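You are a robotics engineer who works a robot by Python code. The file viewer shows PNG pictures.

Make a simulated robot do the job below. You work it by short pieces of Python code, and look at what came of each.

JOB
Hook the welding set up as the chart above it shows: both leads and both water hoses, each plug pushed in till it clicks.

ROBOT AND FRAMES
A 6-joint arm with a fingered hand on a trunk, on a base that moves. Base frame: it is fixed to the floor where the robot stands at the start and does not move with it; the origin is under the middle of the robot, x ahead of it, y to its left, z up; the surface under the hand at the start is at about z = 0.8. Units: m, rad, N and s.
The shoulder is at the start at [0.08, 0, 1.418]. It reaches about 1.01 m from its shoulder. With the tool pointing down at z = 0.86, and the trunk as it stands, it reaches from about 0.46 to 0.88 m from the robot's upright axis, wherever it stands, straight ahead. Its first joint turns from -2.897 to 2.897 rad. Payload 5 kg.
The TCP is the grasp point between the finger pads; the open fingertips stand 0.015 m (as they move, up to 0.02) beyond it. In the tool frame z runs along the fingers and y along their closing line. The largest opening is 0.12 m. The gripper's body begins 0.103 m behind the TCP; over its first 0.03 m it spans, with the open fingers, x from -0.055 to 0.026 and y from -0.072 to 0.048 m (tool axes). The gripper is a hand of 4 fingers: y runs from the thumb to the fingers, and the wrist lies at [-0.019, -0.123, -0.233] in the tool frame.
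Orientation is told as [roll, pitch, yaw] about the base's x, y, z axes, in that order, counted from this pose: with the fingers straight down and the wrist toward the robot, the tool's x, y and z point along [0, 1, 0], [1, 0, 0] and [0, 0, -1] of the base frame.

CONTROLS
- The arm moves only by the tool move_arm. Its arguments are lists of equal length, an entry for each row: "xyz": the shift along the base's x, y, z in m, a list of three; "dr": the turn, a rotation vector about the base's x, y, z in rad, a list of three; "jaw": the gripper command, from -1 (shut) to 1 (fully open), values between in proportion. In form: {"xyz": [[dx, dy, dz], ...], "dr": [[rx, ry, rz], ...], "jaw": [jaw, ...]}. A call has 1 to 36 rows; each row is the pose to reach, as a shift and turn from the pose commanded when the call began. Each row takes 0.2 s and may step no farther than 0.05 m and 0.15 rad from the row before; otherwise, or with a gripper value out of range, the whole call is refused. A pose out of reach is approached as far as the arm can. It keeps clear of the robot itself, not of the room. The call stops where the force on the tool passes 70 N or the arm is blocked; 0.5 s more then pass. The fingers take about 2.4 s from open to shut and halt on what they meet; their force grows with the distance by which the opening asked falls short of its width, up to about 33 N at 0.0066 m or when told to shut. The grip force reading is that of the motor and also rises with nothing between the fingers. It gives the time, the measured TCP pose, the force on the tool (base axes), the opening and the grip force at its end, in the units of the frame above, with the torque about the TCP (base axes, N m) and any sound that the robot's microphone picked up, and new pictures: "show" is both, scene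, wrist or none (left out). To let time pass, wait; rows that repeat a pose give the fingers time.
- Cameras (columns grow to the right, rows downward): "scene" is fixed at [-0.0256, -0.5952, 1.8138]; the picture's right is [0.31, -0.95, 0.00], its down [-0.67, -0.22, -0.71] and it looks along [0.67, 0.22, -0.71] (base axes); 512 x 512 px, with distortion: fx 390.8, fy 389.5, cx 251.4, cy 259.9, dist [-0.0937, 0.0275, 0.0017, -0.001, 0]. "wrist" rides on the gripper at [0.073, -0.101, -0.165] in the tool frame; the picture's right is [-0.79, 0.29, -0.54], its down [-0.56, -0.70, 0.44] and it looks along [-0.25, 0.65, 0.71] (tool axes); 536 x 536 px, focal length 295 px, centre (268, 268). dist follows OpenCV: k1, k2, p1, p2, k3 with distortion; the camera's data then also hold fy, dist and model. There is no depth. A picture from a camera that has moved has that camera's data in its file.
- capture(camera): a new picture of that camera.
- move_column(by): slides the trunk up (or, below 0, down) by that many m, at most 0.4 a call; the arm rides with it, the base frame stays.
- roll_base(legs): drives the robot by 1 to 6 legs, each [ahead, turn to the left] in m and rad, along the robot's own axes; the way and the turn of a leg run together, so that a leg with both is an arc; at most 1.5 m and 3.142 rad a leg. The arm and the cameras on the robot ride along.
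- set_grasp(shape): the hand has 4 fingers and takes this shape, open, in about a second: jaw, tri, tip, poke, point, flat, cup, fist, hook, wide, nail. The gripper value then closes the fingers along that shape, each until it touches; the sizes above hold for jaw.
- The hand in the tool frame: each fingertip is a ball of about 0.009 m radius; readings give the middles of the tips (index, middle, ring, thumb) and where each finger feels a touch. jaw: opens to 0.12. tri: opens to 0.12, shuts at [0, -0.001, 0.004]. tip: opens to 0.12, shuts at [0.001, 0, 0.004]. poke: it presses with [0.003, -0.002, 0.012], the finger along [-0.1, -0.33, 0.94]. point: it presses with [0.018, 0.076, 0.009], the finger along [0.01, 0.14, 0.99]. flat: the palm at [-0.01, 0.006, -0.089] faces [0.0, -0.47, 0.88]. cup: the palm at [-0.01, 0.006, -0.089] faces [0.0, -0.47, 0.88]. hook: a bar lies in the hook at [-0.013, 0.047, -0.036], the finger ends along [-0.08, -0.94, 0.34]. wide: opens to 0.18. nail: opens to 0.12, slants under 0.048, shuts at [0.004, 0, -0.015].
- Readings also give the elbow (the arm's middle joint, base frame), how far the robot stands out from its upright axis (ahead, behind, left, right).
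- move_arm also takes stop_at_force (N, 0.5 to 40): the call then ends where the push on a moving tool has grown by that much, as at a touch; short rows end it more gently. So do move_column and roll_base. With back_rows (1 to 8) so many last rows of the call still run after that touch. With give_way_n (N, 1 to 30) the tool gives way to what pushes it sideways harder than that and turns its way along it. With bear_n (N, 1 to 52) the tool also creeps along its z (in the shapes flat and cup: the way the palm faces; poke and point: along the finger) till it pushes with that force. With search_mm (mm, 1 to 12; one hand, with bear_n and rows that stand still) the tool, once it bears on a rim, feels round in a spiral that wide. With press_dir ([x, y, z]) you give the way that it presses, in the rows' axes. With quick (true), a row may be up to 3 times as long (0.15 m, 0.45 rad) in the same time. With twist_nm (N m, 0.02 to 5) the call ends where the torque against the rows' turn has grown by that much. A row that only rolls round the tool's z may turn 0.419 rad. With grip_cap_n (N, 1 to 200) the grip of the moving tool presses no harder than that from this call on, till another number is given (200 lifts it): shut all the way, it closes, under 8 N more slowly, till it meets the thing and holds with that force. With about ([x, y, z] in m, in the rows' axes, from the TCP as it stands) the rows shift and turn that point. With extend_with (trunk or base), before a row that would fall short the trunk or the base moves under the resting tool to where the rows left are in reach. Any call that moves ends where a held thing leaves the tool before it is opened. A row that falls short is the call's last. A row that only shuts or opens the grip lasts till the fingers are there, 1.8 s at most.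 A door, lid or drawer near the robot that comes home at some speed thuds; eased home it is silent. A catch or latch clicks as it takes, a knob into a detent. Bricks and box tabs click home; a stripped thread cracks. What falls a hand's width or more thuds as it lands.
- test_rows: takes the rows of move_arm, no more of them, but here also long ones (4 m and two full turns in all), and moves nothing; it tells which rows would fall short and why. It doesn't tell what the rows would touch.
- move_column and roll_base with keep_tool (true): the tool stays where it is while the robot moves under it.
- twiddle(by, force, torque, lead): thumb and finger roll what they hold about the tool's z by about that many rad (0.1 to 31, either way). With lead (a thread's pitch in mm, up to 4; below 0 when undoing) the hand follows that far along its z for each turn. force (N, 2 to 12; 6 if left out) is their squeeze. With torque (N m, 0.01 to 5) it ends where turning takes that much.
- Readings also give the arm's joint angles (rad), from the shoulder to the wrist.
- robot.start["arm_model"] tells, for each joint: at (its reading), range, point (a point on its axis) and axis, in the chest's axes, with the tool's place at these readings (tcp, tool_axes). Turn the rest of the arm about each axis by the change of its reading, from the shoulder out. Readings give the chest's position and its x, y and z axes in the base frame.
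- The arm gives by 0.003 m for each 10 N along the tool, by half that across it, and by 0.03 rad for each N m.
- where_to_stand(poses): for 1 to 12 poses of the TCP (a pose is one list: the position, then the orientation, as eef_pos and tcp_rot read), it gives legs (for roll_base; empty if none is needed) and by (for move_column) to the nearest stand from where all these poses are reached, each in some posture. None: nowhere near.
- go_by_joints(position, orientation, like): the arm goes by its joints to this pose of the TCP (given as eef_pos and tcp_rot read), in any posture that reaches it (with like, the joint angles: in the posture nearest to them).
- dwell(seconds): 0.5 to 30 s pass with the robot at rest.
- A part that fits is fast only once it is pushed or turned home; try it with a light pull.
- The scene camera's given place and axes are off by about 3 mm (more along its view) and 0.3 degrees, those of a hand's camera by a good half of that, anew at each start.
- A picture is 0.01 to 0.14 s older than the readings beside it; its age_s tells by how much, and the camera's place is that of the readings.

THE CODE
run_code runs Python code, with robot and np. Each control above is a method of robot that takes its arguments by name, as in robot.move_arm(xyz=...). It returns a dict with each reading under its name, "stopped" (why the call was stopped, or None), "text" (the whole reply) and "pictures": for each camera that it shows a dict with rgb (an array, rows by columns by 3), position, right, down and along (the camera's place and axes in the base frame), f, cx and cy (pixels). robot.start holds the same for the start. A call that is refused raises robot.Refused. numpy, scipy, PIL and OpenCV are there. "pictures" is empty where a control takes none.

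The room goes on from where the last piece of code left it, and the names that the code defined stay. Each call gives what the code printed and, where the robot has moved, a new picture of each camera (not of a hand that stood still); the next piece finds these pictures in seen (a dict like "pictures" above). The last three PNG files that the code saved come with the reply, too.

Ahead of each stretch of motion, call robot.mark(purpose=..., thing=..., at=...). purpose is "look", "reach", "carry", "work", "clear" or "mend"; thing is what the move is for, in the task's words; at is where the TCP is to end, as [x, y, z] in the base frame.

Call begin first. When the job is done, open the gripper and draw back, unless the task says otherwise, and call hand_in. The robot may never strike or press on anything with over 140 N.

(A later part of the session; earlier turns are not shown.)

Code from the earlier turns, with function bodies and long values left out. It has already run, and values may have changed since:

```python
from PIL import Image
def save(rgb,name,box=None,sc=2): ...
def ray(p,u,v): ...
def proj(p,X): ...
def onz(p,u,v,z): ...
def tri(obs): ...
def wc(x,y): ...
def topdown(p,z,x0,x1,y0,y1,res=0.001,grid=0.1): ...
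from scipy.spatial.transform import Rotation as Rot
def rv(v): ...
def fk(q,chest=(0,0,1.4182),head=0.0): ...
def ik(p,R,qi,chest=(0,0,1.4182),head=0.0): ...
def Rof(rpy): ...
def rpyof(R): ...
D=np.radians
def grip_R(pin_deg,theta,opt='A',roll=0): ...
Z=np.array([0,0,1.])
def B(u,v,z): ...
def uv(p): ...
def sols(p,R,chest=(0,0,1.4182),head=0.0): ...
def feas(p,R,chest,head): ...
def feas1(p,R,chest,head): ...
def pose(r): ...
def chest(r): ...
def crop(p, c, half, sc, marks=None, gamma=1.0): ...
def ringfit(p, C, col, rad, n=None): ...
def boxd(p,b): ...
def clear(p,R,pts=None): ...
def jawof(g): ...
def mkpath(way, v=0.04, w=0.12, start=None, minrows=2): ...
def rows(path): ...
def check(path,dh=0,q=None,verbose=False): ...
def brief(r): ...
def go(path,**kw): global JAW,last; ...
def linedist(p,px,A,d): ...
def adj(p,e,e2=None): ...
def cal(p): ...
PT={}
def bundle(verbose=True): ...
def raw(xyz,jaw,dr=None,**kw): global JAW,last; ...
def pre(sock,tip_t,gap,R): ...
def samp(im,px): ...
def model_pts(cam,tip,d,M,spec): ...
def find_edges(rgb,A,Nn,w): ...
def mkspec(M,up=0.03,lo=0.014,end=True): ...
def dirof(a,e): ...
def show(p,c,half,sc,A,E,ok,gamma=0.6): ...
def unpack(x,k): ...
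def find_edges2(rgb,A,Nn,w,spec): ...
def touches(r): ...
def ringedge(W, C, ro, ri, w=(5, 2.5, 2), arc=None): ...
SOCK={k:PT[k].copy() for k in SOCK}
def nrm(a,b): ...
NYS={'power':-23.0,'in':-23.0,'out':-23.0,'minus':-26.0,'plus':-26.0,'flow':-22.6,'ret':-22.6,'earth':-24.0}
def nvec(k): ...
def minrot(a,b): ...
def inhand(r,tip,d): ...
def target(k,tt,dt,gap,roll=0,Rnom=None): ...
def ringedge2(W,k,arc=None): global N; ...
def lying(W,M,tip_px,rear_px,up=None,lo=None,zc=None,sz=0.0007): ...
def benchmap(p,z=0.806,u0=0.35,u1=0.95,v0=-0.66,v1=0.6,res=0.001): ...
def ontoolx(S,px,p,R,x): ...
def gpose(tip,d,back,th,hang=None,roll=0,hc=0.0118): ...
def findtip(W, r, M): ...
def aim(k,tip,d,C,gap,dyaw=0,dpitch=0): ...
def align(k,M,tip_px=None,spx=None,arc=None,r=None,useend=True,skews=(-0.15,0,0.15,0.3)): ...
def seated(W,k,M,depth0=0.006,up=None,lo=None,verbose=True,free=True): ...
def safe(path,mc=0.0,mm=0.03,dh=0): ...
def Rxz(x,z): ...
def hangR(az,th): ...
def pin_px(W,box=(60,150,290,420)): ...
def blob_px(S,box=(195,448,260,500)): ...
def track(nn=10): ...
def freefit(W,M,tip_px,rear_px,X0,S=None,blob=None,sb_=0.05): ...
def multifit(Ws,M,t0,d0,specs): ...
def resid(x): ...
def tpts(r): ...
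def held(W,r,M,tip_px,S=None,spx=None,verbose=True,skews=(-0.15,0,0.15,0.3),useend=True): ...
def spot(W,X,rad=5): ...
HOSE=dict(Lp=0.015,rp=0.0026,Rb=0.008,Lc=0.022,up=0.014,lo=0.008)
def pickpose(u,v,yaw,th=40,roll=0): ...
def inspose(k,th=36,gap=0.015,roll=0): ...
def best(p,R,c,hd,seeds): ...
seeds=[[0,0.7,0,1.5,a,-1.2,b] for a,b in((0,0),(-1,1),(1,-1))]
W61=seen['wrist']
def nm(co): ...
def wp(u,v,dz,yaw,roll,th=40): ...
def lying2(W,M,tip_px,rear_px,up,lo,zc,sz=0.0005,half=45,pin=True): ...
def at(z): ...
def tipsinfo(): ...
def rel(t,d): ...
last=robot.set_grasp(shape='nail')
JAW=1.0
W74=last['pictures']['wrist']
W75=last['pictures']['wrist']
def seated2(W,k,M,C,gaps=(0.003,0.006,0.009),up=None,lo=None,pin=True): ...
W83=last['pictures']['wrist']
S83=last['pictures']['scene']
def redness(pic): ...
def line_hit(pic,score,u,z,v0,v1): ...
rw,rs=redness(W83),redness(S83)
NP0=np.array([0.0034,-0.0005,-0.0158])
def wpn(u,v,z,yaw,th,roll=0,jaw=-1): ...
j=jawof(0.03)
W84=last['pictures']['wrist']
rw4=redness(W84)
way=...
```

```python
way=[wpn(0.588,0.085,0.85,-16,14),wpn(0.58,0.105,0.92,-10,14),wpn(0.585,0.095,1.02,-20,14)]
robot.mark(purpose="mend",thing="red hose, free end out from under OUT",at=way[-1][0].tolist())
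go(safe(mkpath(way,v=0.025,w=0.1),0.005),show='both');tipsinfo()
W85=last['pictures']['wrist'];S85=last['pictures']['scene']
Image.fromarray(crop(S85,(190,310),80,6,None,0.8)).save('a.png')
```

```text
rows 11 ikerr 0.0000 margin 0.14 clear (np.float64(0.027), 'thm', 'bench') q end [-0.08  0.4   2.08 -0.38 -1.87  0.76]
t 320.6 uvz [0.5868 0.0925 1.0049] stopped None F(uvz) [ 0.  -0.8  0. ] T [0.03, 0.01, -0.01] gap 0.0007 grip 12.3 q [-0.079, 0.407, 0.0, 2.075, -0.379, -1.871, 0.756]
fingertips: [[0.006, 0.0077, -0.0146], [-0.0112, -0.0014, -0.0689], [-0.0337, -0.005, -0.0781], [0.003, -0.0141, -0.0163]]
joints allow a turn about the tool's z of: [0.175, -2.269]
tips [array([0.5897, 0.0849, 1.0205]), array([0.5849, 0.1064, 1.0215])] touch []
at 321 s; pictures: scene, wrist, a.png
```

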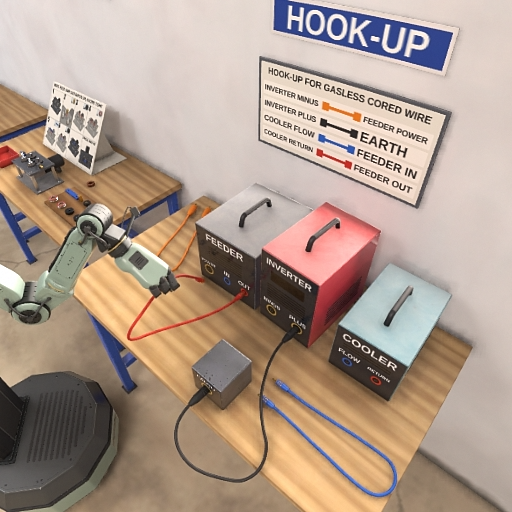

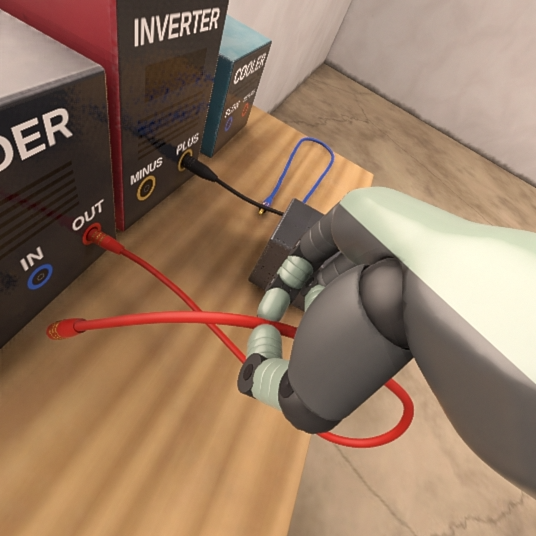

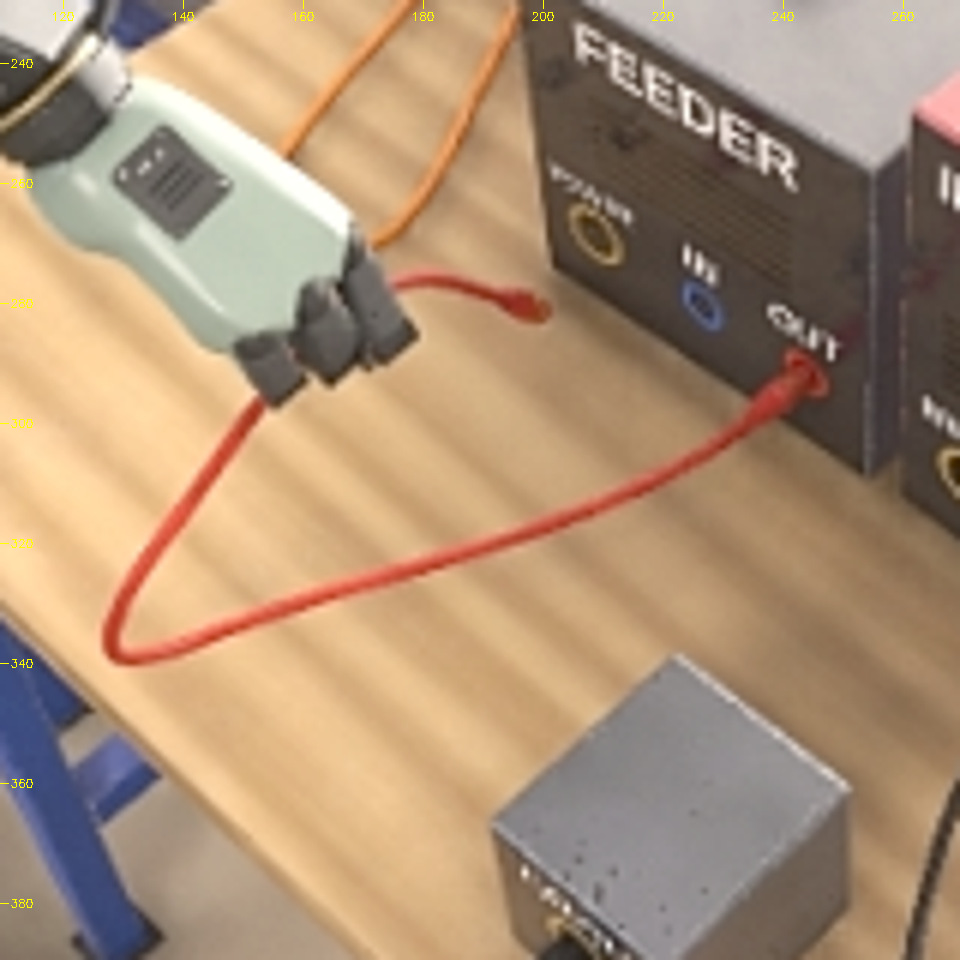

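```python
X,e=tri([(cal(W85),52,332),(cal(S85),200.5,281)]);print(uv(X),e)
X,e=tri([(cal(W85),80,325),(cal(S85),193,279)]);print(uv(X),e)
X,e=tri([(cal(W85),385,438),(cal(S85),129,337)]);print(uv(X),e)
way=[wpn(0.575,0.035,1.015,-38,22),wpn(0.565,0.0,0.97,-60,24)]
path=mkpath(way,v=0.025,w=0.1);check(path,verbose=True)
```

```text
[0.7392 0.1283 0.8817] [0.004, 0.004]
[0.7087 0.1231 0.9207] [0.0048, 0.0048]
[0.4383 0.0854 0.9326] [0.0017, 0.0017]
[0.586 0.083 1.005] [-0.07  0.41  2.06 -0.39 -1.86  0.79] 0.0 (np.float64(0.157), 'elbow', 'bench')
[0.583 0.065 1.004] [-0.05  0.41  2.04 -0.41 -1.83  0.87] 0.0 (np.float64(0.158), 'elbow', 'bench')
[0.581 0.049 1.002] [-0.03  0.41  2.02 -0.43 -1.8   0.95] 0.0 (np.float64(0.151), 'idx', 'earth')
[0.578 0.036 0.999] [-0.02  0.41  2.   -0.46 -1.78  1.04] 0.0 (np.float64(0.141), 'idx', 'earth')
[0.575 0.024 0.995] [-0.03  0.42  1.96 -0.51 -1.77  1.12] 0.0 (np.float64(0.132), 'idx', 'earth')
[0.573 0.014 0.985] [-0.04  0.42  1.91 -0.56 -1.77  1.21] 0.0 (np.float64(0.12), 'idx', 'earth')
[0.57  0.006 0.973] [-0.04  0.42  1.86 -0.61 -1.76  1.31] 0.0 (np.float64(0.106), 'idx', 'earth')
[ 0.568 -0.     0.961] [-0.05  0.43  1.81 -0.64 -1.75  1.4 ] 0.0 (np.float64(0.095), 'idx', 'earth')
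[ 0.567 -0.002  0.954] [-0.05  0.43  1.79 -0.66 -1.75  1.44] 0.0 (np.float64(0.089), 'idx', 'earth')
rows 9 ikerr 0.0000 margin 0.15 jump 0.10 clear (np.float64(0.089), 'idx', 'earth') q end [-0.05  0.43  1.79 -0.66 -1.75  1.44]
at 321 s; pictures: none, as the robot has not moved
```

```python
way=[wpn(0.578,0.035,1.032,-42,23),wpn(0.572,0.005,1.01,-66,23),wpn(0.572,-0.005,0.965,-72,20)]
robot.mark(purpose="carry",thing="red hose, free end to the cooler side",at=wpn(0.57,-0.005,0.85,-70,14)[0].tolist())
go(safe(mkpath(way,v=0.022,w=0.09),0.005),show='both');tipsinfo()
W86=last['pictures']['wrist'];S86=last['pictures']['scene']
Image.fromarray(crop(S86,(210,320),80,6,None,0.8)).save('a.png')
```

```text
rows 13 ikerr 0.0000 margin 0.11 clear (np.float64(0.086), 'idx', 'earth') q end [-0.08  0.54  1.6  -0.75 -1.88  1.6 ]
t 324.3 uvz [ 0.5719 -0.0051  0.9493] stopped None F(uvz) [-0.1  0.4 -1.2] T [-0.01, -0.02, -0.02] gap 0.0006 grip 12.1 q [-0.084, 0.532, 0.0, 1.609, -0.754, -1.885, 1.597]
fingertips: [[0.006, 0.0077, -0.0146], [-0.0112, -0.0014, -0.0689], [-0.0337, -0.005, -0.0781], [0.0033, -0.0136, -0.0158]]
joints allow a turn about the tool's z of: [0.175, -3.491]
tips [array([ 0.5667, -0.0108,  0.9651]), array([0.5805, 0.0056, 0.9653])] touch []
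at 325 s; pictures: scene, wrist, a.png
```

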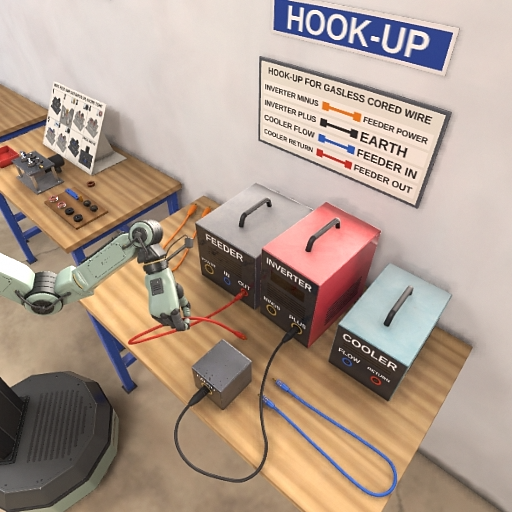

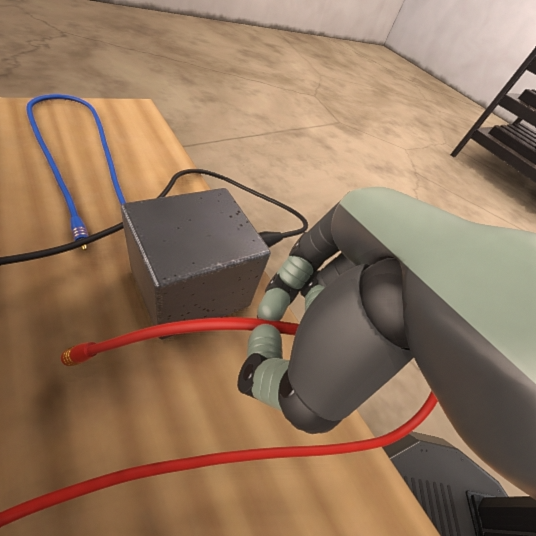

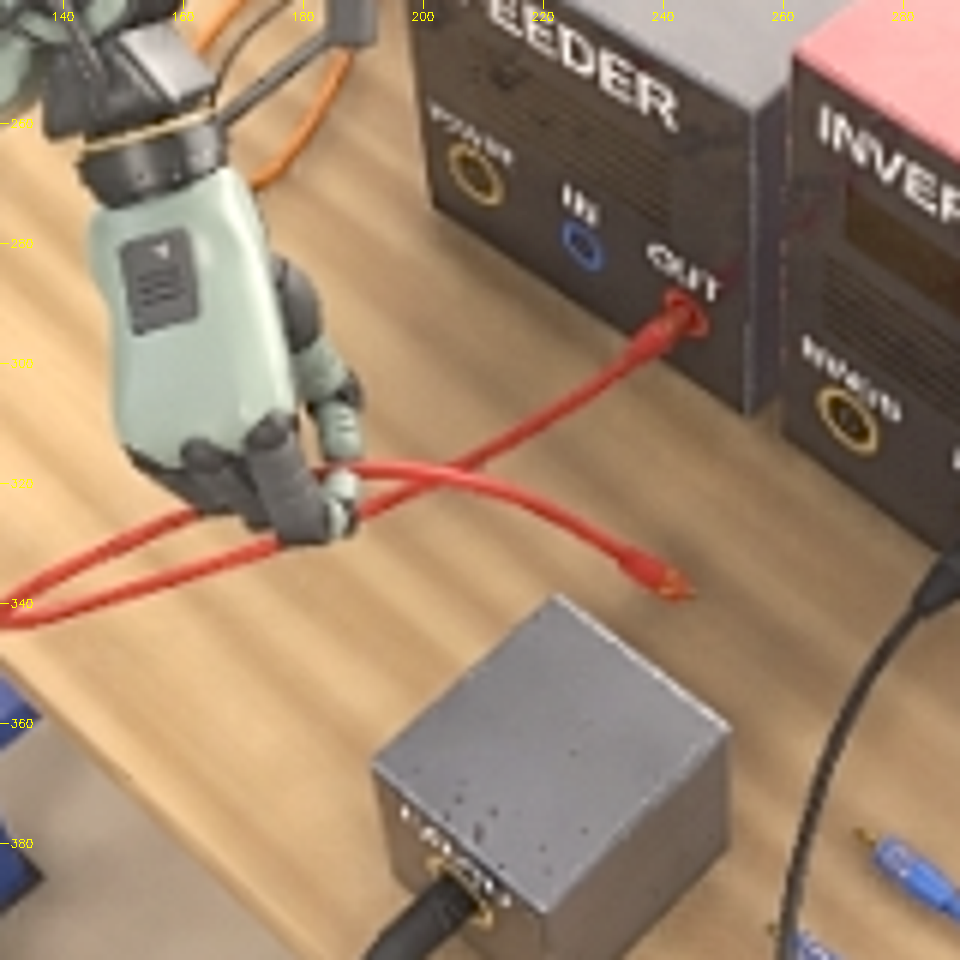

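```python
X,e=tri([(cal(W86),65,358),(cal(S86),243,338)]);print(uv(X),e)
X,e=tri([(cal(W86),97,347),(cal(S86),233,332)]);print(uv(X),e)
X,e=tri([(cal(W86),425,412),(cal(S86),129,342)]);print(uv(X),e)
c,hd=chest(last)
for (u,v,yaw) in((0.71,-0.12,-50),(0.70,-0.10,-40),(0.70,-0.12,-62),(0.69,-0.12,-70)):
    p_,R_,_=wpn(u,v,0.81,yaw,24)
    print(u,v,yaw,clear(p_,R_),[round(float(best(p_,R_,B(0.06,vb,cz),D(-60),seeds)[0]),2) for vb in(0.1,0.17) for cz in(1.25,1.32)])
```

```text
[ 0.6966 -0.0952  0.827 ] [0.0028, 0.0028]
[ 0.6707 -0.0769  0.8655] [0.0002, 0.0002]
[0.4416 0.1042 0.8844] [0.0008, 0.0008]
0.71 -0.12 -50 (np.float64(0.001), 'palm2', 'earth') [0.19, 0.33, 0.28, 0.42]
0.7 -0.1 -40 (np.float64(-0.011), 'palm2', 'earth') [0.25, 0.39, 0.34, 0.48]
0.7 -0.12 -62 (np.float64(-0.002), 'palm2', 'earth') [0.07, 0.2, 0.16, 0.3]
0.69 -0.12 -70 (np.float64(-0.004), 'palm2', 'earth') [-0.02, 0.13, 0.08, 0.22]
at 325 s; pictures: none, as the robot has not moved
```

```python
way=[wpn(0.58,-0.012,0.90,-66,16),wpn(0.582,-0.016,0.828,-62,12)]
robot.mark(purpose="carry",thing="red hose, free end to the cooler side",at=way[-1][0].tolist())
go(safe(mkpath(way,v=0.022,w=0.09),0.008),show='both');tipsinfo()
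W87=last['pictures']['wrist'];S87=last['pictures']['scene']
Image.fromarray(np.hstack([benchmap(W87,0.808,0.38,0.86,-0.25,0.2,0.0006),benchmap(S87,0.808,0.38,0.86,-0.25,0.2,0.0006)])).save('a.png')
```

```text
rows 8 ikerr 0.0000 margin 0.14 clear (np.float64(0.024), 'thm', 'bench') q end [-0.05  0.5   1.29 -0.65 -1.6   1.6 ]
t 326.7 uvz [ 0.5832 -0.0167  0.8144] stopped None F(uvz) [0.3 0.  0.1] T [0.0, -0.01, 0.04] gap 0.0006 grip 12.0 q [-0.049, 0.496, 0.0, 1.292, -0.654, -1.592, 1.6]
fingertips: [[0.006, 0.0077, -0.0146], [-0.0112, -0.0014, -0.0689], [-0.0337, -0.005, -0.0781], [0.0033, -0.0136, -0.0158]]
joints allow a turn about the tool's z of: [1.222, -3.665]
tips [array([ 0.5807, -0.0245,  0.83  ]), array([ 0.5915, -0.0059,  0.8305])] touch []
at 327 s; pictures: scene, wrist, a.png
```

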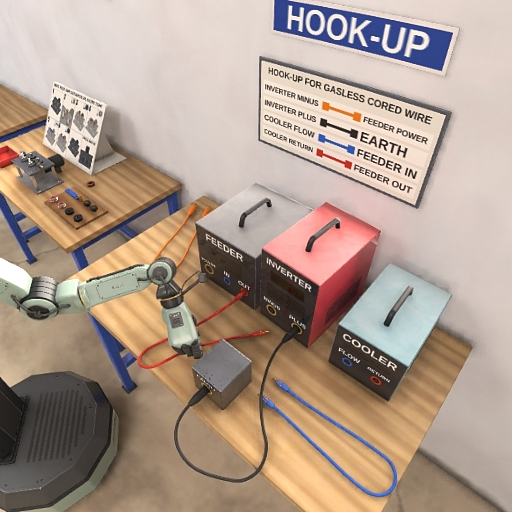

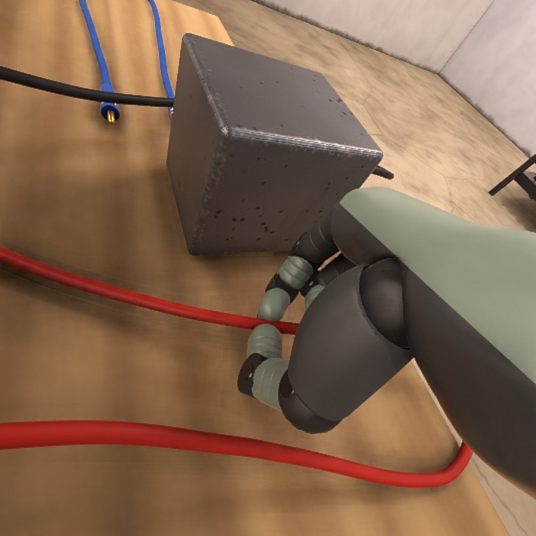

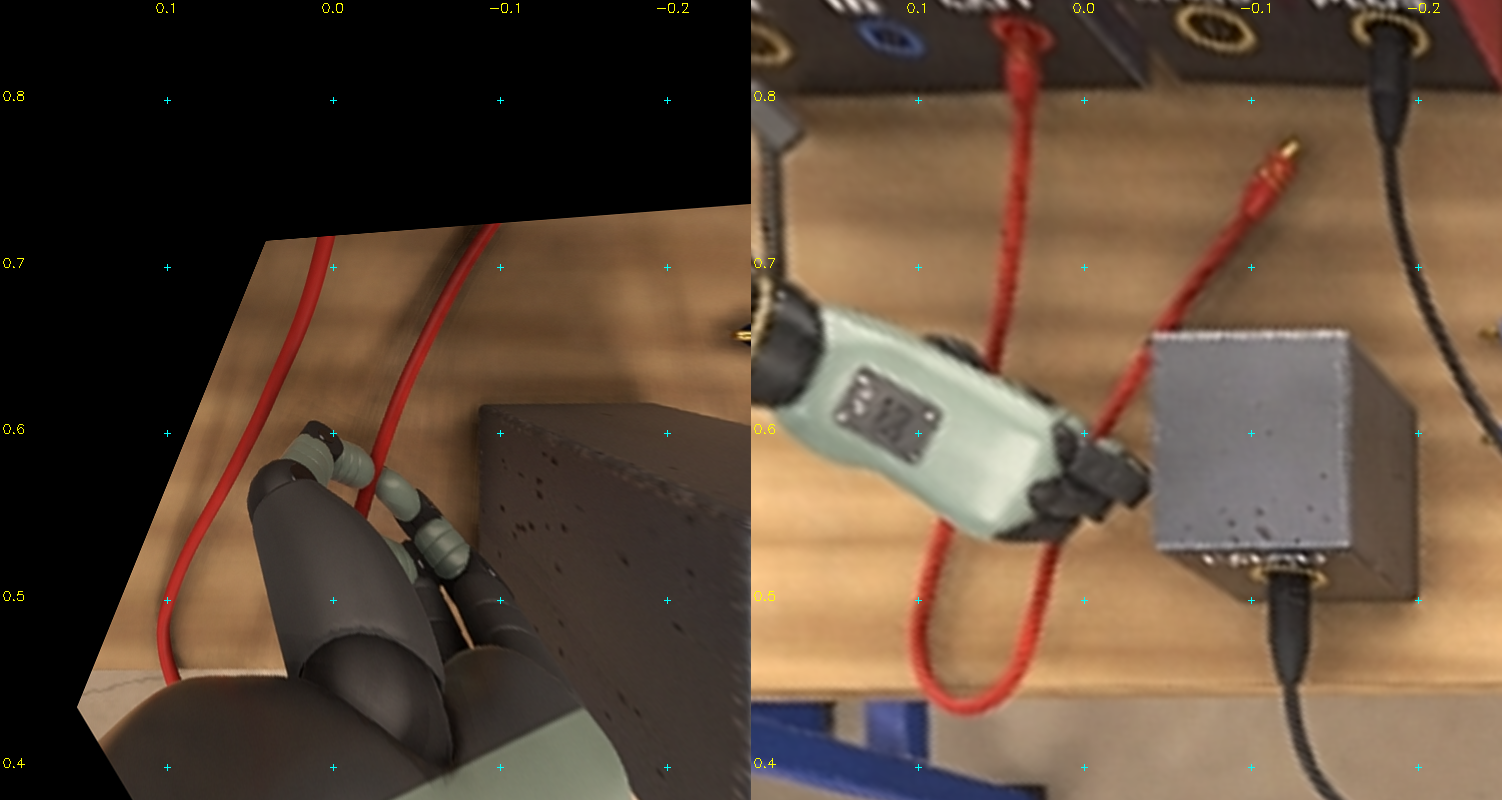

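```python
def drive(x,y,h,legs,N=6):
    out=[]
    for a,t in legs:
        for i in range(1,N+1):
            f=i/N
            if abs(t)<1e-6: X=(x+a*f*np.cos(h),y+a*f*np.sin(h))
            else: X=(x+a/t*(np.sin(h+t*f)-np.sin(h)),y-a/t*(np.cos(h+t*f)-np.cos(h)))
            out.append((X[0],X[1],h+t*f))
        x,y,h=out[-1]
    return out
bx,by,bh=last['robot x, y, heading'];print(bx,by,bh,last['stands out'])
legs=[[-0.04,-1.08],[0.39,0.36]]
tr=drive(bx,by,bh,legs)
for x,y,h in tr: print(uv(np.array([x,y,0]))[:2].round(3),round(np.degrees(h)+24,1))
x,y,h=tr[-1]
def npose(u,v,z,yaw,th): 
    a=wpn(u,v,z,yaw,th);return a[0],a[1]
T2={'b1':npose(0.6595,-0.275,0.81,66,24),'b2':npose(0.596,-0.275,0.81,66,24),'rA':npose(0.745,-0.108,0.81,-52,24)}
for k in('in','flow','ret'):
    s_=uv(SOCK[k]);T2[k]=npose(s_[0]-0.018,s_[1],0.865,-21,29)
for cz in(1.24,1.3,1.36):
    print(cz,{k:(round(float(m),2),round(float(q[0]),2)) for k,(p,R) in T2.items() for m,q in [best(p,R,np.array([x,y,cz]),h,seeds)]})
for hp in [npose(0.56,-0.05,0.99,0,22),npose(0.56,-0.05,0.99,-20,22)]:
    print([round(float(best(*hp,np.array([x_,y_,1.33]),h_,seeds)[0]),2) for x_,y_,h_ in [(bx,by,bh)]+tr[1::2]])
print(chest(last))
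```

```text
0.2778 0.4318 -1.095 [0.767, 0.296, 0.338, 0.338]
[0.073 0.512] -49.1
[0.069 0.517] -59.4
[0.067 0.523] -69.7
[0.065 0.53 ] -80.0
[0.064 0.537] -90.3
[0.065 0.543] -100.6
[0.055 0.479] -97.2
[0.049 0.414] -93.7
[0.046 0.349] -90.3
[0.048 0.284] -86.9
[0.053 0.22 ] -83.4
[0.063 0.155] -80.0
1.24 {'b1': (0.49, -0.61), 'b2': (0.36, -0.54), 'rA': (0.29, -1.36), 'in': (0.4, -1.6), 'flow': (0.9, -0.87), 'ret': (0.22, -0.77)}
1.3 {'b1': (0.63, -0.61), 'b2': (0.48, -0.54), 'rA': (0.41, -1.36), 'in': (0.51, -1.6), 'flow': (0.74, -0.87), 'ret': (-0.16, -0.77)}
1.36 {'b1': (0.43, -0.61), 'b2': (0.62, -0.54), 'rA': (0.56, -1.36), 'in': (0.63, -1.6), 'flow': (0.44, -0.87), 'ret': (-0.38, -0.77)}
[0.45, 0.47, 0.51, 0.57, 0.43, 0.31, 0.2]
[0.44, 0.46, 0.49, 0.54, 0.38, 0.23, 0.08]
(array([0.278 , 0.427 , 1.3404]), np.float64(-1.0916745079874162))
at 327 s; pictures: none, as the robot has not moved
```

```python
for legs in ([[-0.04,-1.14],[0.46,0.52]],[[-0.04,-1.2],[0.47,0.65]]):
    tr=drive(bx,by,bh,legs);x,y,h=tr[-1]
    print([tuple(uv(np.array([x_,y_,0]))[:2].round(3)) for x_,y_,h_ in tr[5::2]],uv(np.array([x,y,0]))[:2],np.degrees(h)+24)
    for cz in(1.28,1.33):
        print(cz,{k:(round(float(m),2),round(float(q[0]),2)) for k,(p,R) in T2.items() for m,q in [best(p,R,np.array([x,y,cz]),h,seeds)]})
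    for hp in [npose(0.6,-0.08,0.975,10,26)]:
        print([round(float(best(*hp,np.array([x_,y_,1.33]),h_,seeds)[0]),2) for x_,y_,h_ in [(bx,by,bh)]+tr[1::2]],clear(*hp))
```

```text
[(np.float64(0.066), np.float64(0.543)), (np.float64(0.042), np.float64(0.392)), (np.float64(0.044), np.float64(0.239)), (np.float64(0.073), np.float64(0.089))] [0.0727 0.0886] -74.26226186493618
1.28 {'b1': (0.5, -0.57), 'b2': (0.38, -0.49), 'rA': (0.26, -1.36), 'in': (0.4, -1.62), 'flow': (0.87, -0.85), 'ret': (0.81, -0.73)}
1.33 {'b1': (0.6, -0.57), 'b2': (0.49, -0.49), 'rA': (0.37, -1.36), 'in': (0.49, -1.62), 'flow': (0.99, -0.85), 'ret': (0.63, -0.73)}
[0.57, 0.61, 0.66, 0.74, 0.57, 0.45, 0.28] (np.float64(0.055), 'ring', 'earth')
[(np.float64(0.067), np.float64(0.543)), (np.float64(0.037), np.float64(0.39)), (np.float64(0.04), np.float64(0.234)), (np.float64(0.076), np.float64(0.082))] [0.0763 0.0818] -70.25155729902042
1.28 {'b1': (0.48, -0.49), 'b2': (0.37, -0.41), 'rA': (0.24, -1.3), 'in': (0.38, -1.56), 'flow': (0.85, -0.78), 'ret': (0.89, -0.66)}
1.33 {'b1': (0.58, -0.49), 'b2': (0.47, -0.41), 'rA': (0.34, -1.3), 'in': (0.47, -1.56), 'flow': (0.97, -0.78), 'ret': (0.73, -0.66)}
[0.57, 0.61, 0.67, 0.75, 0.58, 0.45, 0.25] (np.float64(0.055), 'ring', 'earth')
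at 327 s; pictures: none, as the robot has not moved
```

```python
j=jawof(0.028)
robot.mark(purpose="clear",thing="red hose",at=npose(0.6,-0.08,0.985,10,26)[0].tolist())
p0,Q0=pose(last)
raw([[0,0,0],Z*0.002,Z*0.012],[j]*3)
way=[wpn(0.585,-0.012,0.92,-50,16,0,j),wpn(0.59,-0.035,0.975,-22,22,0,j),wpn(0.6,-0.08,0.985,10,26,0,j)]
go(safe(mkpath(way,v=0.035,w=0.125),0.01))
robot.mark(purpose="reach",thing="blue hose plug",at=T2['b1'][0].tolist())
last=robot.roll_base(legs=[[-0.04,-1.16],[0.46,0.54]],keep_tool=True);brief(last)
print(last['robot x, y, heading'],uv(np.r_[last['robot x, y, heading'][:2],0]),chest(last))
```

```text
t 328.4 uvz [ 0.5814 -0.0166  0.8252] stopped None F(uvz) [0.1 0.1 0.4] T [0.03, -0.03, 0.0] gap 0.0285 grip 0.0 q [-0.049, 0.496, 0.0, 1.325, -0.656, -1.62, 1.581]
fingertips: [[0.0041, 0.0232, -0.0154], [-0.0114, -0.0037, -0.0549], [-0.0331, -0.0076, -0.066], [0.0033, -0.0236, -0.0159]]
joints allow a turn about the tool's z of: [1.396, -3.84]
rows 12 ikerr 0.0000 margin 0.35 clear (np.float64(0.031), 'idx', 'earth') q end [ 0.37  0.61  1.5   0.4  -1.44  0.18]
t 331.2 uvz [ 0.6053 -0.0794  0.9678] stopped None F(uvz) [ 0.2  0.5 -0.2] T [0.02, 0.0, 0.02] gap 0.0287 grip 0.1 q [0.368, 0.613, 0.0, 1.491, 0.405, -1.44, 0.173]
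fingertips: [[0.0041, 0.0232, -0.0154], [-0.0114, -0.0037, -0.0549], [-0.0331, -0.0076, -0.066], [0.0033, -0.0236, -0.0159]]
joints allow a turn about the tool's z of: [1.92, -1.396]
t 350.4 uvz [ 0.6017 -0.0782  0.9672] stopped None F(uvz) [-0.4  0.2 -0.5] T [0.04, 0.0, -0.04] gap 0.0287 grip 0.0 q [-1.159, 0.14, 0.0, 2.262, -0.206, -1.655, 0.885]
fingertips: [[0.0041, 0.0232, -0.0154], [-0.0114, -0.0037, -0.0549], [-0.0331, -0.0076, -0.066], [0.0033, -0.0236, -0.0159]]
[0.0939, 0.0579, -1.733] [0.0622 0.0911 0.    ] (array([0.094 , 0.0552, 1.3413]), np.float64(-1.7326075731154353))
at 350 s; pictures: scene, wrist
```

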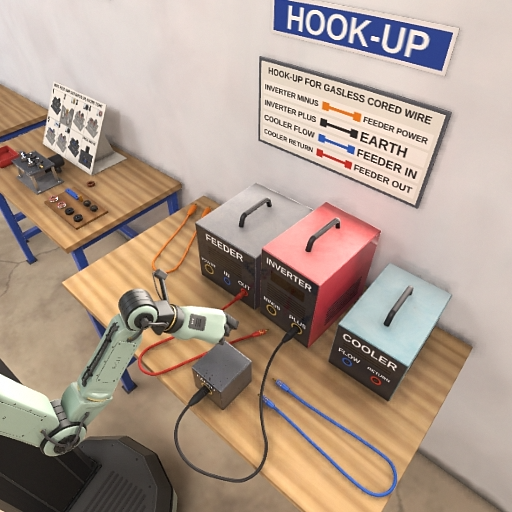

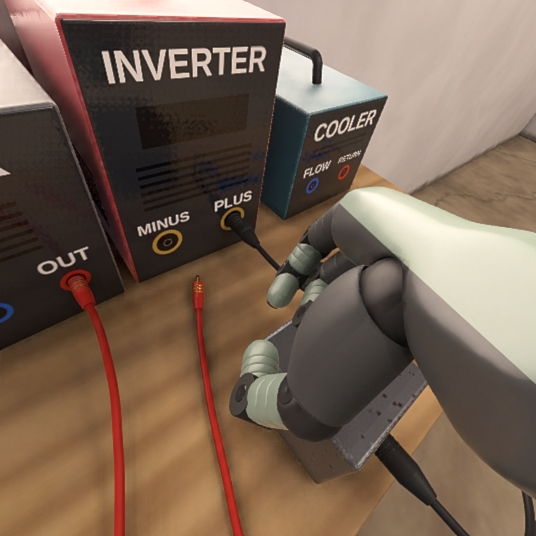

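```python
W88=seen['wrist'];S88=seen['scene']
for k in('minus','flow','ret'):
    px,sc_,im=ringedge2(W88,k);print(k,px,proj(cal(W88),SOCK[k])[0],proj(cal(W88),PT[k])[0],sc_)
print('rA',uv(tri([(cal(W88),197.5,275),(cal(S88),268,331)])[0]))
def dark(pic):
    f=pic['rgb'].astype(np.float32);return np.clip(90-f.max(2),0,None)
dS=dark(S88)
for u in(0.72,0.69,0.66,0.63,0.60,0.57,0.54,0.51,0.48):
    row=[]
    for W in(W61,W86,W74,W75):
        dW=dark(W);out=[]
        for z in np.arange(0.80,0.87,0.001):
            h=z-0.806
            b,sb=line_hit(S88,dS,u,z,-0.40,-0.205-0.33*h if u<0.68 else -0.19)
            a,sa=line_hit(W,dW,u,z,b-0.03,min(b+0.03,-0.2))
            if sa>20 and sb>10: out.append((abs(a-b),z,b))
        row.append(np.round(min(out),3).tolist() if out else None)
    print(u,row)
Image.fromarray(np.hstack([benchmap(S88,0.808,0.44,0.82,-0.5,-0.15,0.0005),benchmap(W86,0.808,0.44,0.82,-0.5,-0.15,0.0005)])).save('a.png')
```

```text
minus [167.2925 241.7915] [167.6281 242.9536] [167.5112 243.0406] 0.9998314142829775
flow [311.944  185.2151] [311.9725 186.5202] [311.8299 186.0362] 1.0116936691587082
ret [343.3915 171.8293] [343.5793 173.2783] [343.4848 172.6637] 1.0093172938559039
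rA [ 0.7743 -0.1262  0.8125]
0.72 [[0.0, 0.856, -0.203], [0.0, 0.857, -0.203], [0.0, 0.857, -0.203], [0.0, 0.858, -0.203]]
0.69 [[0.0, 0.849, -0.208], [0.0, 0.849, -0.208], [0.0, 0.847, -0.207], [0.001, 0.849, -0.208]]
0.66 [[0.001, 0.843, -0.219], [0.0, 0.843, -0.219], [0.001, 0.841, -0.218], [0.001, 0.843, -0.219]]
0.63 [[0.026, 0.811, -0.228], [0.0, 0.839, -0.231], [0.0, 0.837, -0.231], [0.001, 0.838, -0.231]]
0.6 [[0.0, 0.836, -0.247], [0.023, 0.839, -0.247], [0.0, 0.833, -0.247], [0.0, 0.834, -0.247]]
0.57 [[0.0, 0.83, -0.272], None, [0.004, 0.825, -0.27], [0.004, 0.826, -0.27]]
0.54 [[0.0, 0.826, -0.301], [0.0, 0.825, -0.301], [0.005, 0.811, -0.301], [0.002, 0.803, -0.303]]
0.51 [[0.0, 0.82, -0.34], [0.0, 0.819, -0.34], [0.011, 0.819, -0.34], [0.015, 0.8, -0.343]]
0.48 [[0.001, 0.812, -0.363], [0.0, 0.812, -0.363], [0.01, 0.8, -0.361], [0.0, 0.818, -0.363]]
at 350 s; pictures: a.png
```

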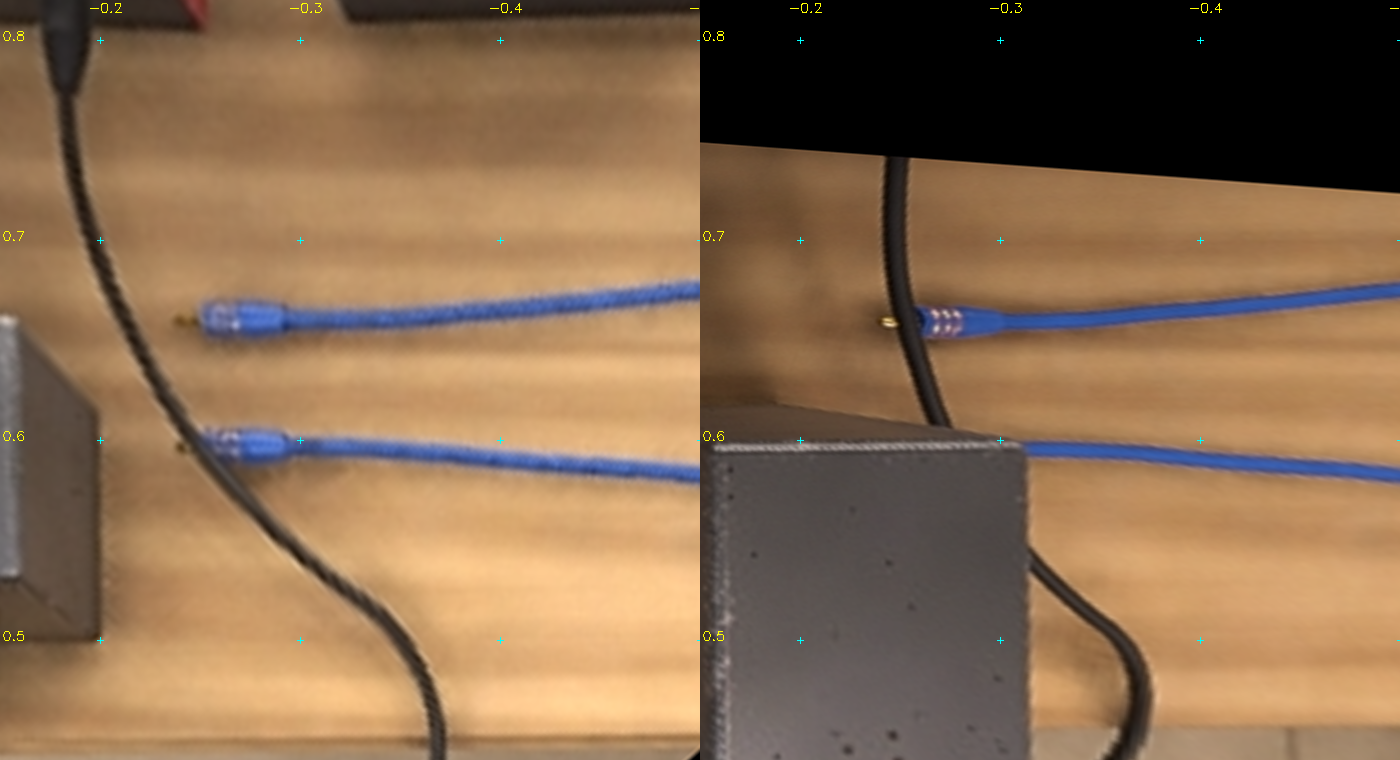

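```python
j=jawof(0.024)
way=[wpn(0.64,-0.21,0.975,42,25,0,j),wpn(0.66,-0.28,0.90,62,24,0,j),wpn(0.661,-0.277,0.835,65,24,0.8,j)]
robot.mark(purpose="reach",thing="blue hose plug",at=wpn(0.661,-0.275,0.81,65,24)[0].tolist())
go(safe(mkpath(way,v=0.035,w=0.125),0.01),show='wrist',grip_cap_n=6)
W89=last['pictures']['wrist']
t1=B(0.6597,-0.24,0.8085);d1=dirof(D(66),0);c1=proj(cal(W89),[t1,t1-d1*0.045]);print(c1)
Image.fromarray(crop(W89,(250,345),70,7,list(c1),0.7)).save('a.png')
```

```text
rows 11 ikerr 0.0000 margin 0.33 clear (np.float64(0.027), 'ring', 'bench') q end [-0.6   0.6   1.08  0.69 -1.41 -0.57]
t 353.1 uvz [ 0.6599 -0.2743  0.8198] stopped None F(uvz) [-0.8  0.3 -0.1] T [0.02, -0.01, 0.0] gap 0.0239 grip 0.1 q [-0.597, 0.592, 0.0, 1.098, 0.691, -1.415, -0.571]
fingertips: [[0.0042, 0.0208, -0.0149], [-0.0117, -0.0052, -0.0561], [-0.0331, -0.0076, -0.066], [0.0025, -0.0236, -0.0165]]
joints allow a turn about the tool's z of: [2.094, -0.524]
[[215.5199 323.3138]
 [275.2016 344.544 ]]
at 353 s; pictures: scene, wrist, a.png
```

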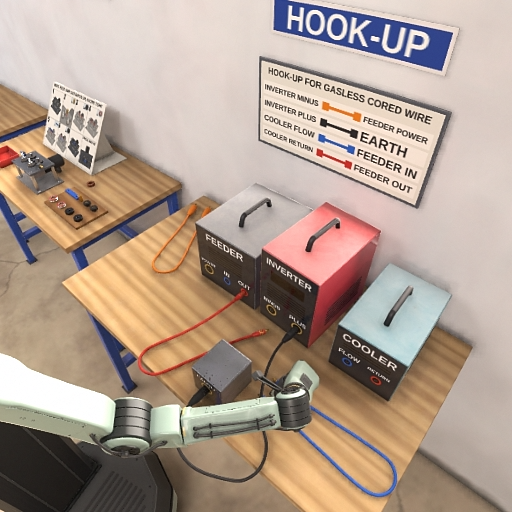

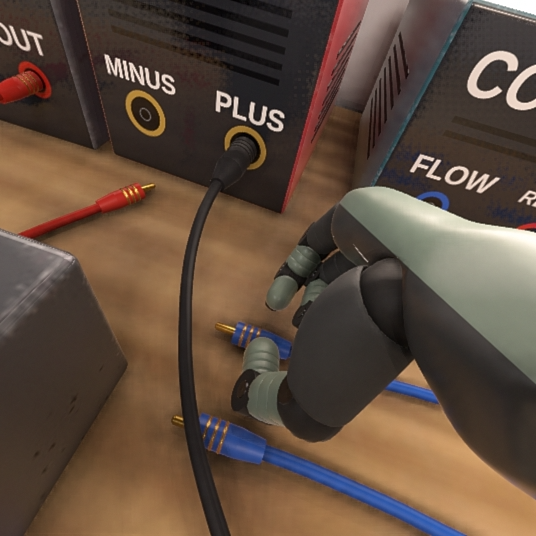

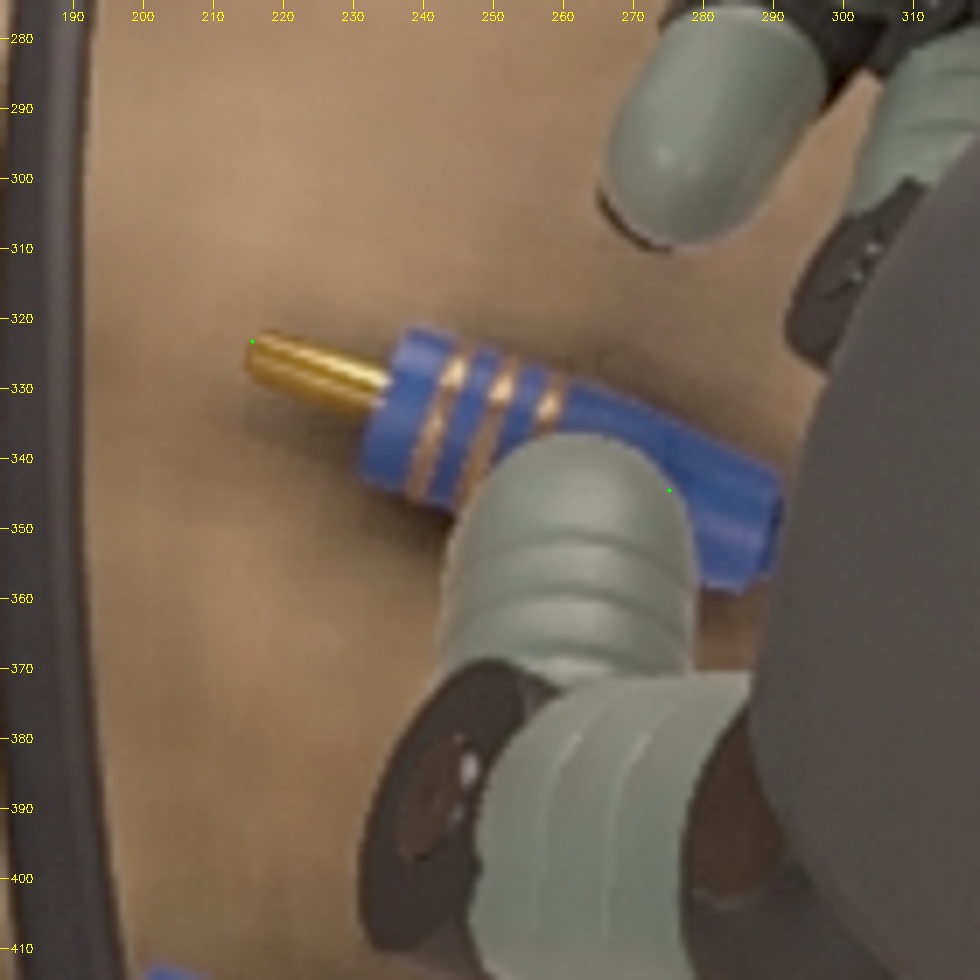

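```python
t1,d1,im=lying2(W89,HOSE,(214.8,324.8),(287,350),0.02,0.008,0.8083);rel(t1,d1)
def descend(t,d,back=0.0355,th=24,side=0.0,gap=0.024,dyaw=-1,roll=1.0,zt=0.8105):
    yaw=np.degrees(np.arctan2(d[1],d[0]));dh=dirof(D(yaw),0);g=t-dh*back+np.cross(Z,dh)*side
    Rg=grip_R(yaw+dyaw,th,'A',roll);p0,Q0=pose(last);g[2]=zt;d_=g-Rg@NP0-p0;h_=np.r_[d_[:2],0];w_=Rot.from_matrix(Rg@Q0.T).as_rotvec()
    zz=[d_[2]*0.3,d_[2]*0.6,d_[2]+0.004,d_[2]+0.0015,d_[2],d_[2]-0.001,d_[2]-0.002,d_[2]-0.003];fr=[0.6]+[1]*7
    raw([h_*a+Z*b for a,b in zip(fr,zz)],jawof(gap),dr=[w_*a for a in fr],stop_at_force=3.5,show='wrist');tipsinfo()
    W=last['pictures']['wrist'];c1=proj(cal(W),[t,t-d*0.045]);t,d,im=lying2(W,HOSE,c1[0],c1[1],0.02,0.012,0.8083);rel(t,d);Image.fromarray(im).save('a.png');return t,d
t1,d1=descend(t1,d1,side=-0.001)
```

```text
tip uvz [ 0.6587 -0.2399  0.8081] yaw 66.3 pitch -0.5 | rough yaw 66.4
back 0.0373 side -0.0220 up 0.0264
back 0.0386 side 0.0224 up 0.0278
back 0.0379 side 0.0002 up 0.0271
t 355.5 uvz [ 0.6609 -0.2721  0.7948] stopped stopped in row 8: the force on the tool changed by as much as was asked; the commanded pose now lies on the row's line, as far along as the tool got F(uvz) [-0.2  0.6  0.8] T [0.0, -0.01, 0.02] gap 0.0239 grip 0.0 q [-0.602, 0.592, 0.0, 1.025, 0.698, -1.354, -0.614]
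fingertips: [[0.0042, 0.0208, -0.0149], [-0.0125, -0.0044, -0.0557], [-0.0331, -0.0076, -0.066], [0.0022, -0.0221, -0.0162]]
touch: [-, -, -, [-0.0022, -0.0145, -0.0062]]
joints allow a turn about the tool's z of: [2.094, -0.349]
stopped in row 8: the force on the tool changed by as much as was asked; the commanded pose now lies on the row's line, as far along as the tool got
tips [array([ 0.6819, -0.2747,  0.8098]), array([ 0.639 , -0.2762,  0.8108])] touch [array([ 0.6464, -0.2764,  0.7998])]
tip uvz [ 0.6598 -0.2397  0.8078] yaw 67.5 pitch -0.9 | rough yaw 66.6
back 0.0356 side -0.0212 up 0.0015
back 0.0360 side 0.0218 up 0.0025
back 0.0358 side 0.0003 up 0.0020
at 355 s; pictures: scene, wrist, a.png
```

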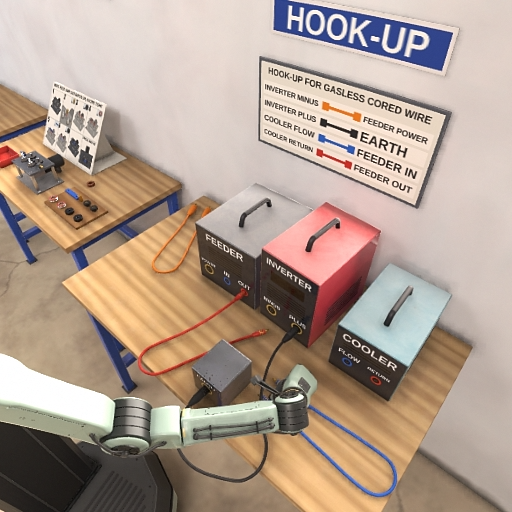

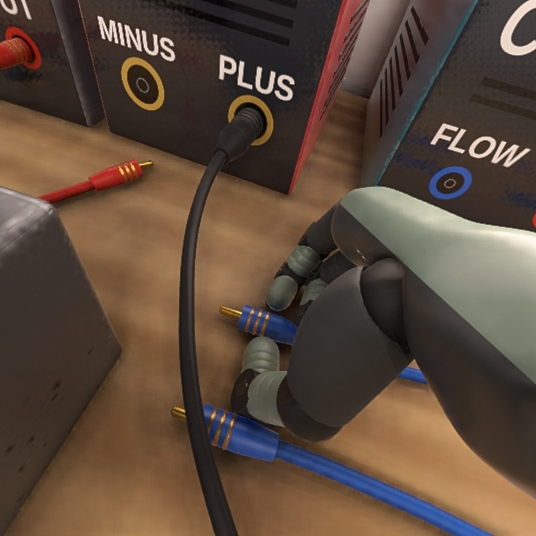

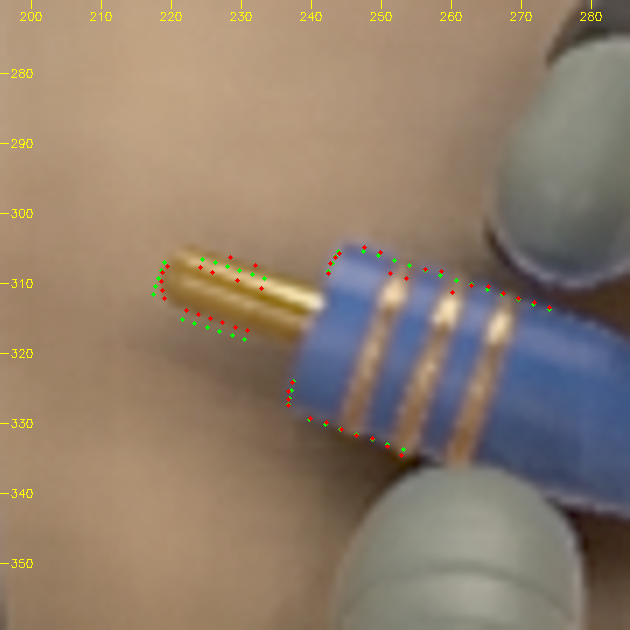

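```python
def nailshut():
    raw([[0,0,0]]*2,[JAW,-1],bear_n=3,press_dir=[0,0,-1],grip_cap_n=6);tipsinfo()
def preins(k,gap,yaw_off,th=30,tt=(0.038,-0.002,-0.005),up=0.001):
    R=grip_R(NYS[k]+yaw_off,th,'A',0);return (SOCK[k]-nvec(k)*gap+Z*up-R@np.array(tt),R,-1)
nailshut()
pi_=preins('flow',0.013,-2)
robot.mark(purpose="carry",thing="blue hose plug to COOLER FLOW",at=pi_[0].tolist())
raw([Z*0.008,Z*0.016],-1);tipsinfo();assert len(tpts(last))==2
way=[wpn(0.69,-0.283,0.838,45,26),wpn(0.725,-0.31,0.848,10,29),wpn(0.748,-0.355,0.853,-17,30),pi_]
go(safe(mkpath(way,v=0.022,w=0.11),0.004),show='both',grip_cap_n=12);tipsinfo()
W90=last['pictures']['wrist'];S90=last['pictures']['scene']
def look(k,c=(235,310)):
    W=last['pictures']['wrist'];S=last['pictures']['scene']
    Image.fromarray(np.hstack([crop(W,c,40,10,None,0.6),crop(S,proj(cal(S),SOCK[k]-nvec(k)*0.01)[0],16,25,None,0.7)])).save('a.png')
look('flow',(228,308))
```

```text
t 356.6 uvz [ 0.6611 -0.2721  0.7947] stopped None F(uvz) [-0.3  0.7  2.1] T [0.0, -0.01, 0.03] gap 0.0134 grip 6.3 q [-0.6, 0.599, 0.0, 1.009, 0.7, -1.358, -0.621]
mean force: [0.41, -0.13, 2.39]
fingertips: [[0.0053, 0.014, -0.0151], [-0.0125, -0.0044, -0.0557], [-0.0331, -0.0076, -0.066], [0.0025, -0.0189, -0.0168]]
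touch: [[0.0001, 0.0125, -0.0094], -, -, [-0.0001, -0.01, -0.0111]]
joints allow a turn about the tool's z of: [2.094, -0.349]
tips [array([ 0.6754, -0.2736,  0.8104]), array([ 0.6424, -0.2765,  0.8113])] touch [array([ 0.6737, -0.276 ,  0.8031]), array([ 0.6512, -0.2766,  0.8049])]
t 357.5 uvz [ 0.6634 -0.2717  0.8088] stopped None F(uvz) [-0.2 -0.4  0. ] T [0.0, -0.01, 0.0] gap 0.0112 grip 3.1 q [-0.602, 0.599, 0.0, 1.052, 0.693, -1.391, -0.592]
fingertips: [[0.0047, 0.0134, -0.0154], [-0.0108, -0.0041, -0.0658], [-0.0331, -0.007, -0.074], [0.003, -0.0182, -0.0168]]
touch: [[0.0037, 0.0059, -0.0135], -, -, [0.0035, -0.0103, -0.0165]]
joints allow a turn about the tool's z of: [2.094, -0.524]
tips [array([ 0.677 , -0.2738,  0.8246]), array([ 0.6454, -0.2756,  0.8256])] touch [array([ 0.6694, -0.2739,  0.8225]), array([ 0.6533, -0.2751,  0.8254])]
rows 16 ikerr 0.0000 margin 0.65 clear (np.float64(0.019), 'ring', 'bench') q end [-0.87  0.62  1.05 -0.46 -1.    1.43]
t 361.2 uvz [ 0.7638 -0.3771  0.839 ] stopped None F(uvz) [ 0.5 -0.1  0.1] T [0.03, 0.01, 0.04] gap 0.0097 grip 5.3 q [-0.864, 0.616, 0.0, 1.072, -0.454, -1.011, 1.414]
fingertips: [[0.0048, 0.0115, -0.0149], [-0.0107, -0.0036, -0.0693], [-0.0333, -0.0052, -0.0769], [0.0037, -0.0172, -0.0172]]
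touch: [[0.0041, 0.0067, -0.0146], -, -, [0.0042, -0.0085, -0.015]]
joints allow a turn about the tool's z of: [0.873, -1.92]
tips [array([ 0.7605, -0.3886,  0.8543]), array([ 0.7586, -0.3599,  0.8558])] touch [array([ 0.76  , -0.3838,  0.8537]), array([ 0.7601, -0.3686,  0.8541])]
at 361 s; pictures: scene, wrist, a.png
```

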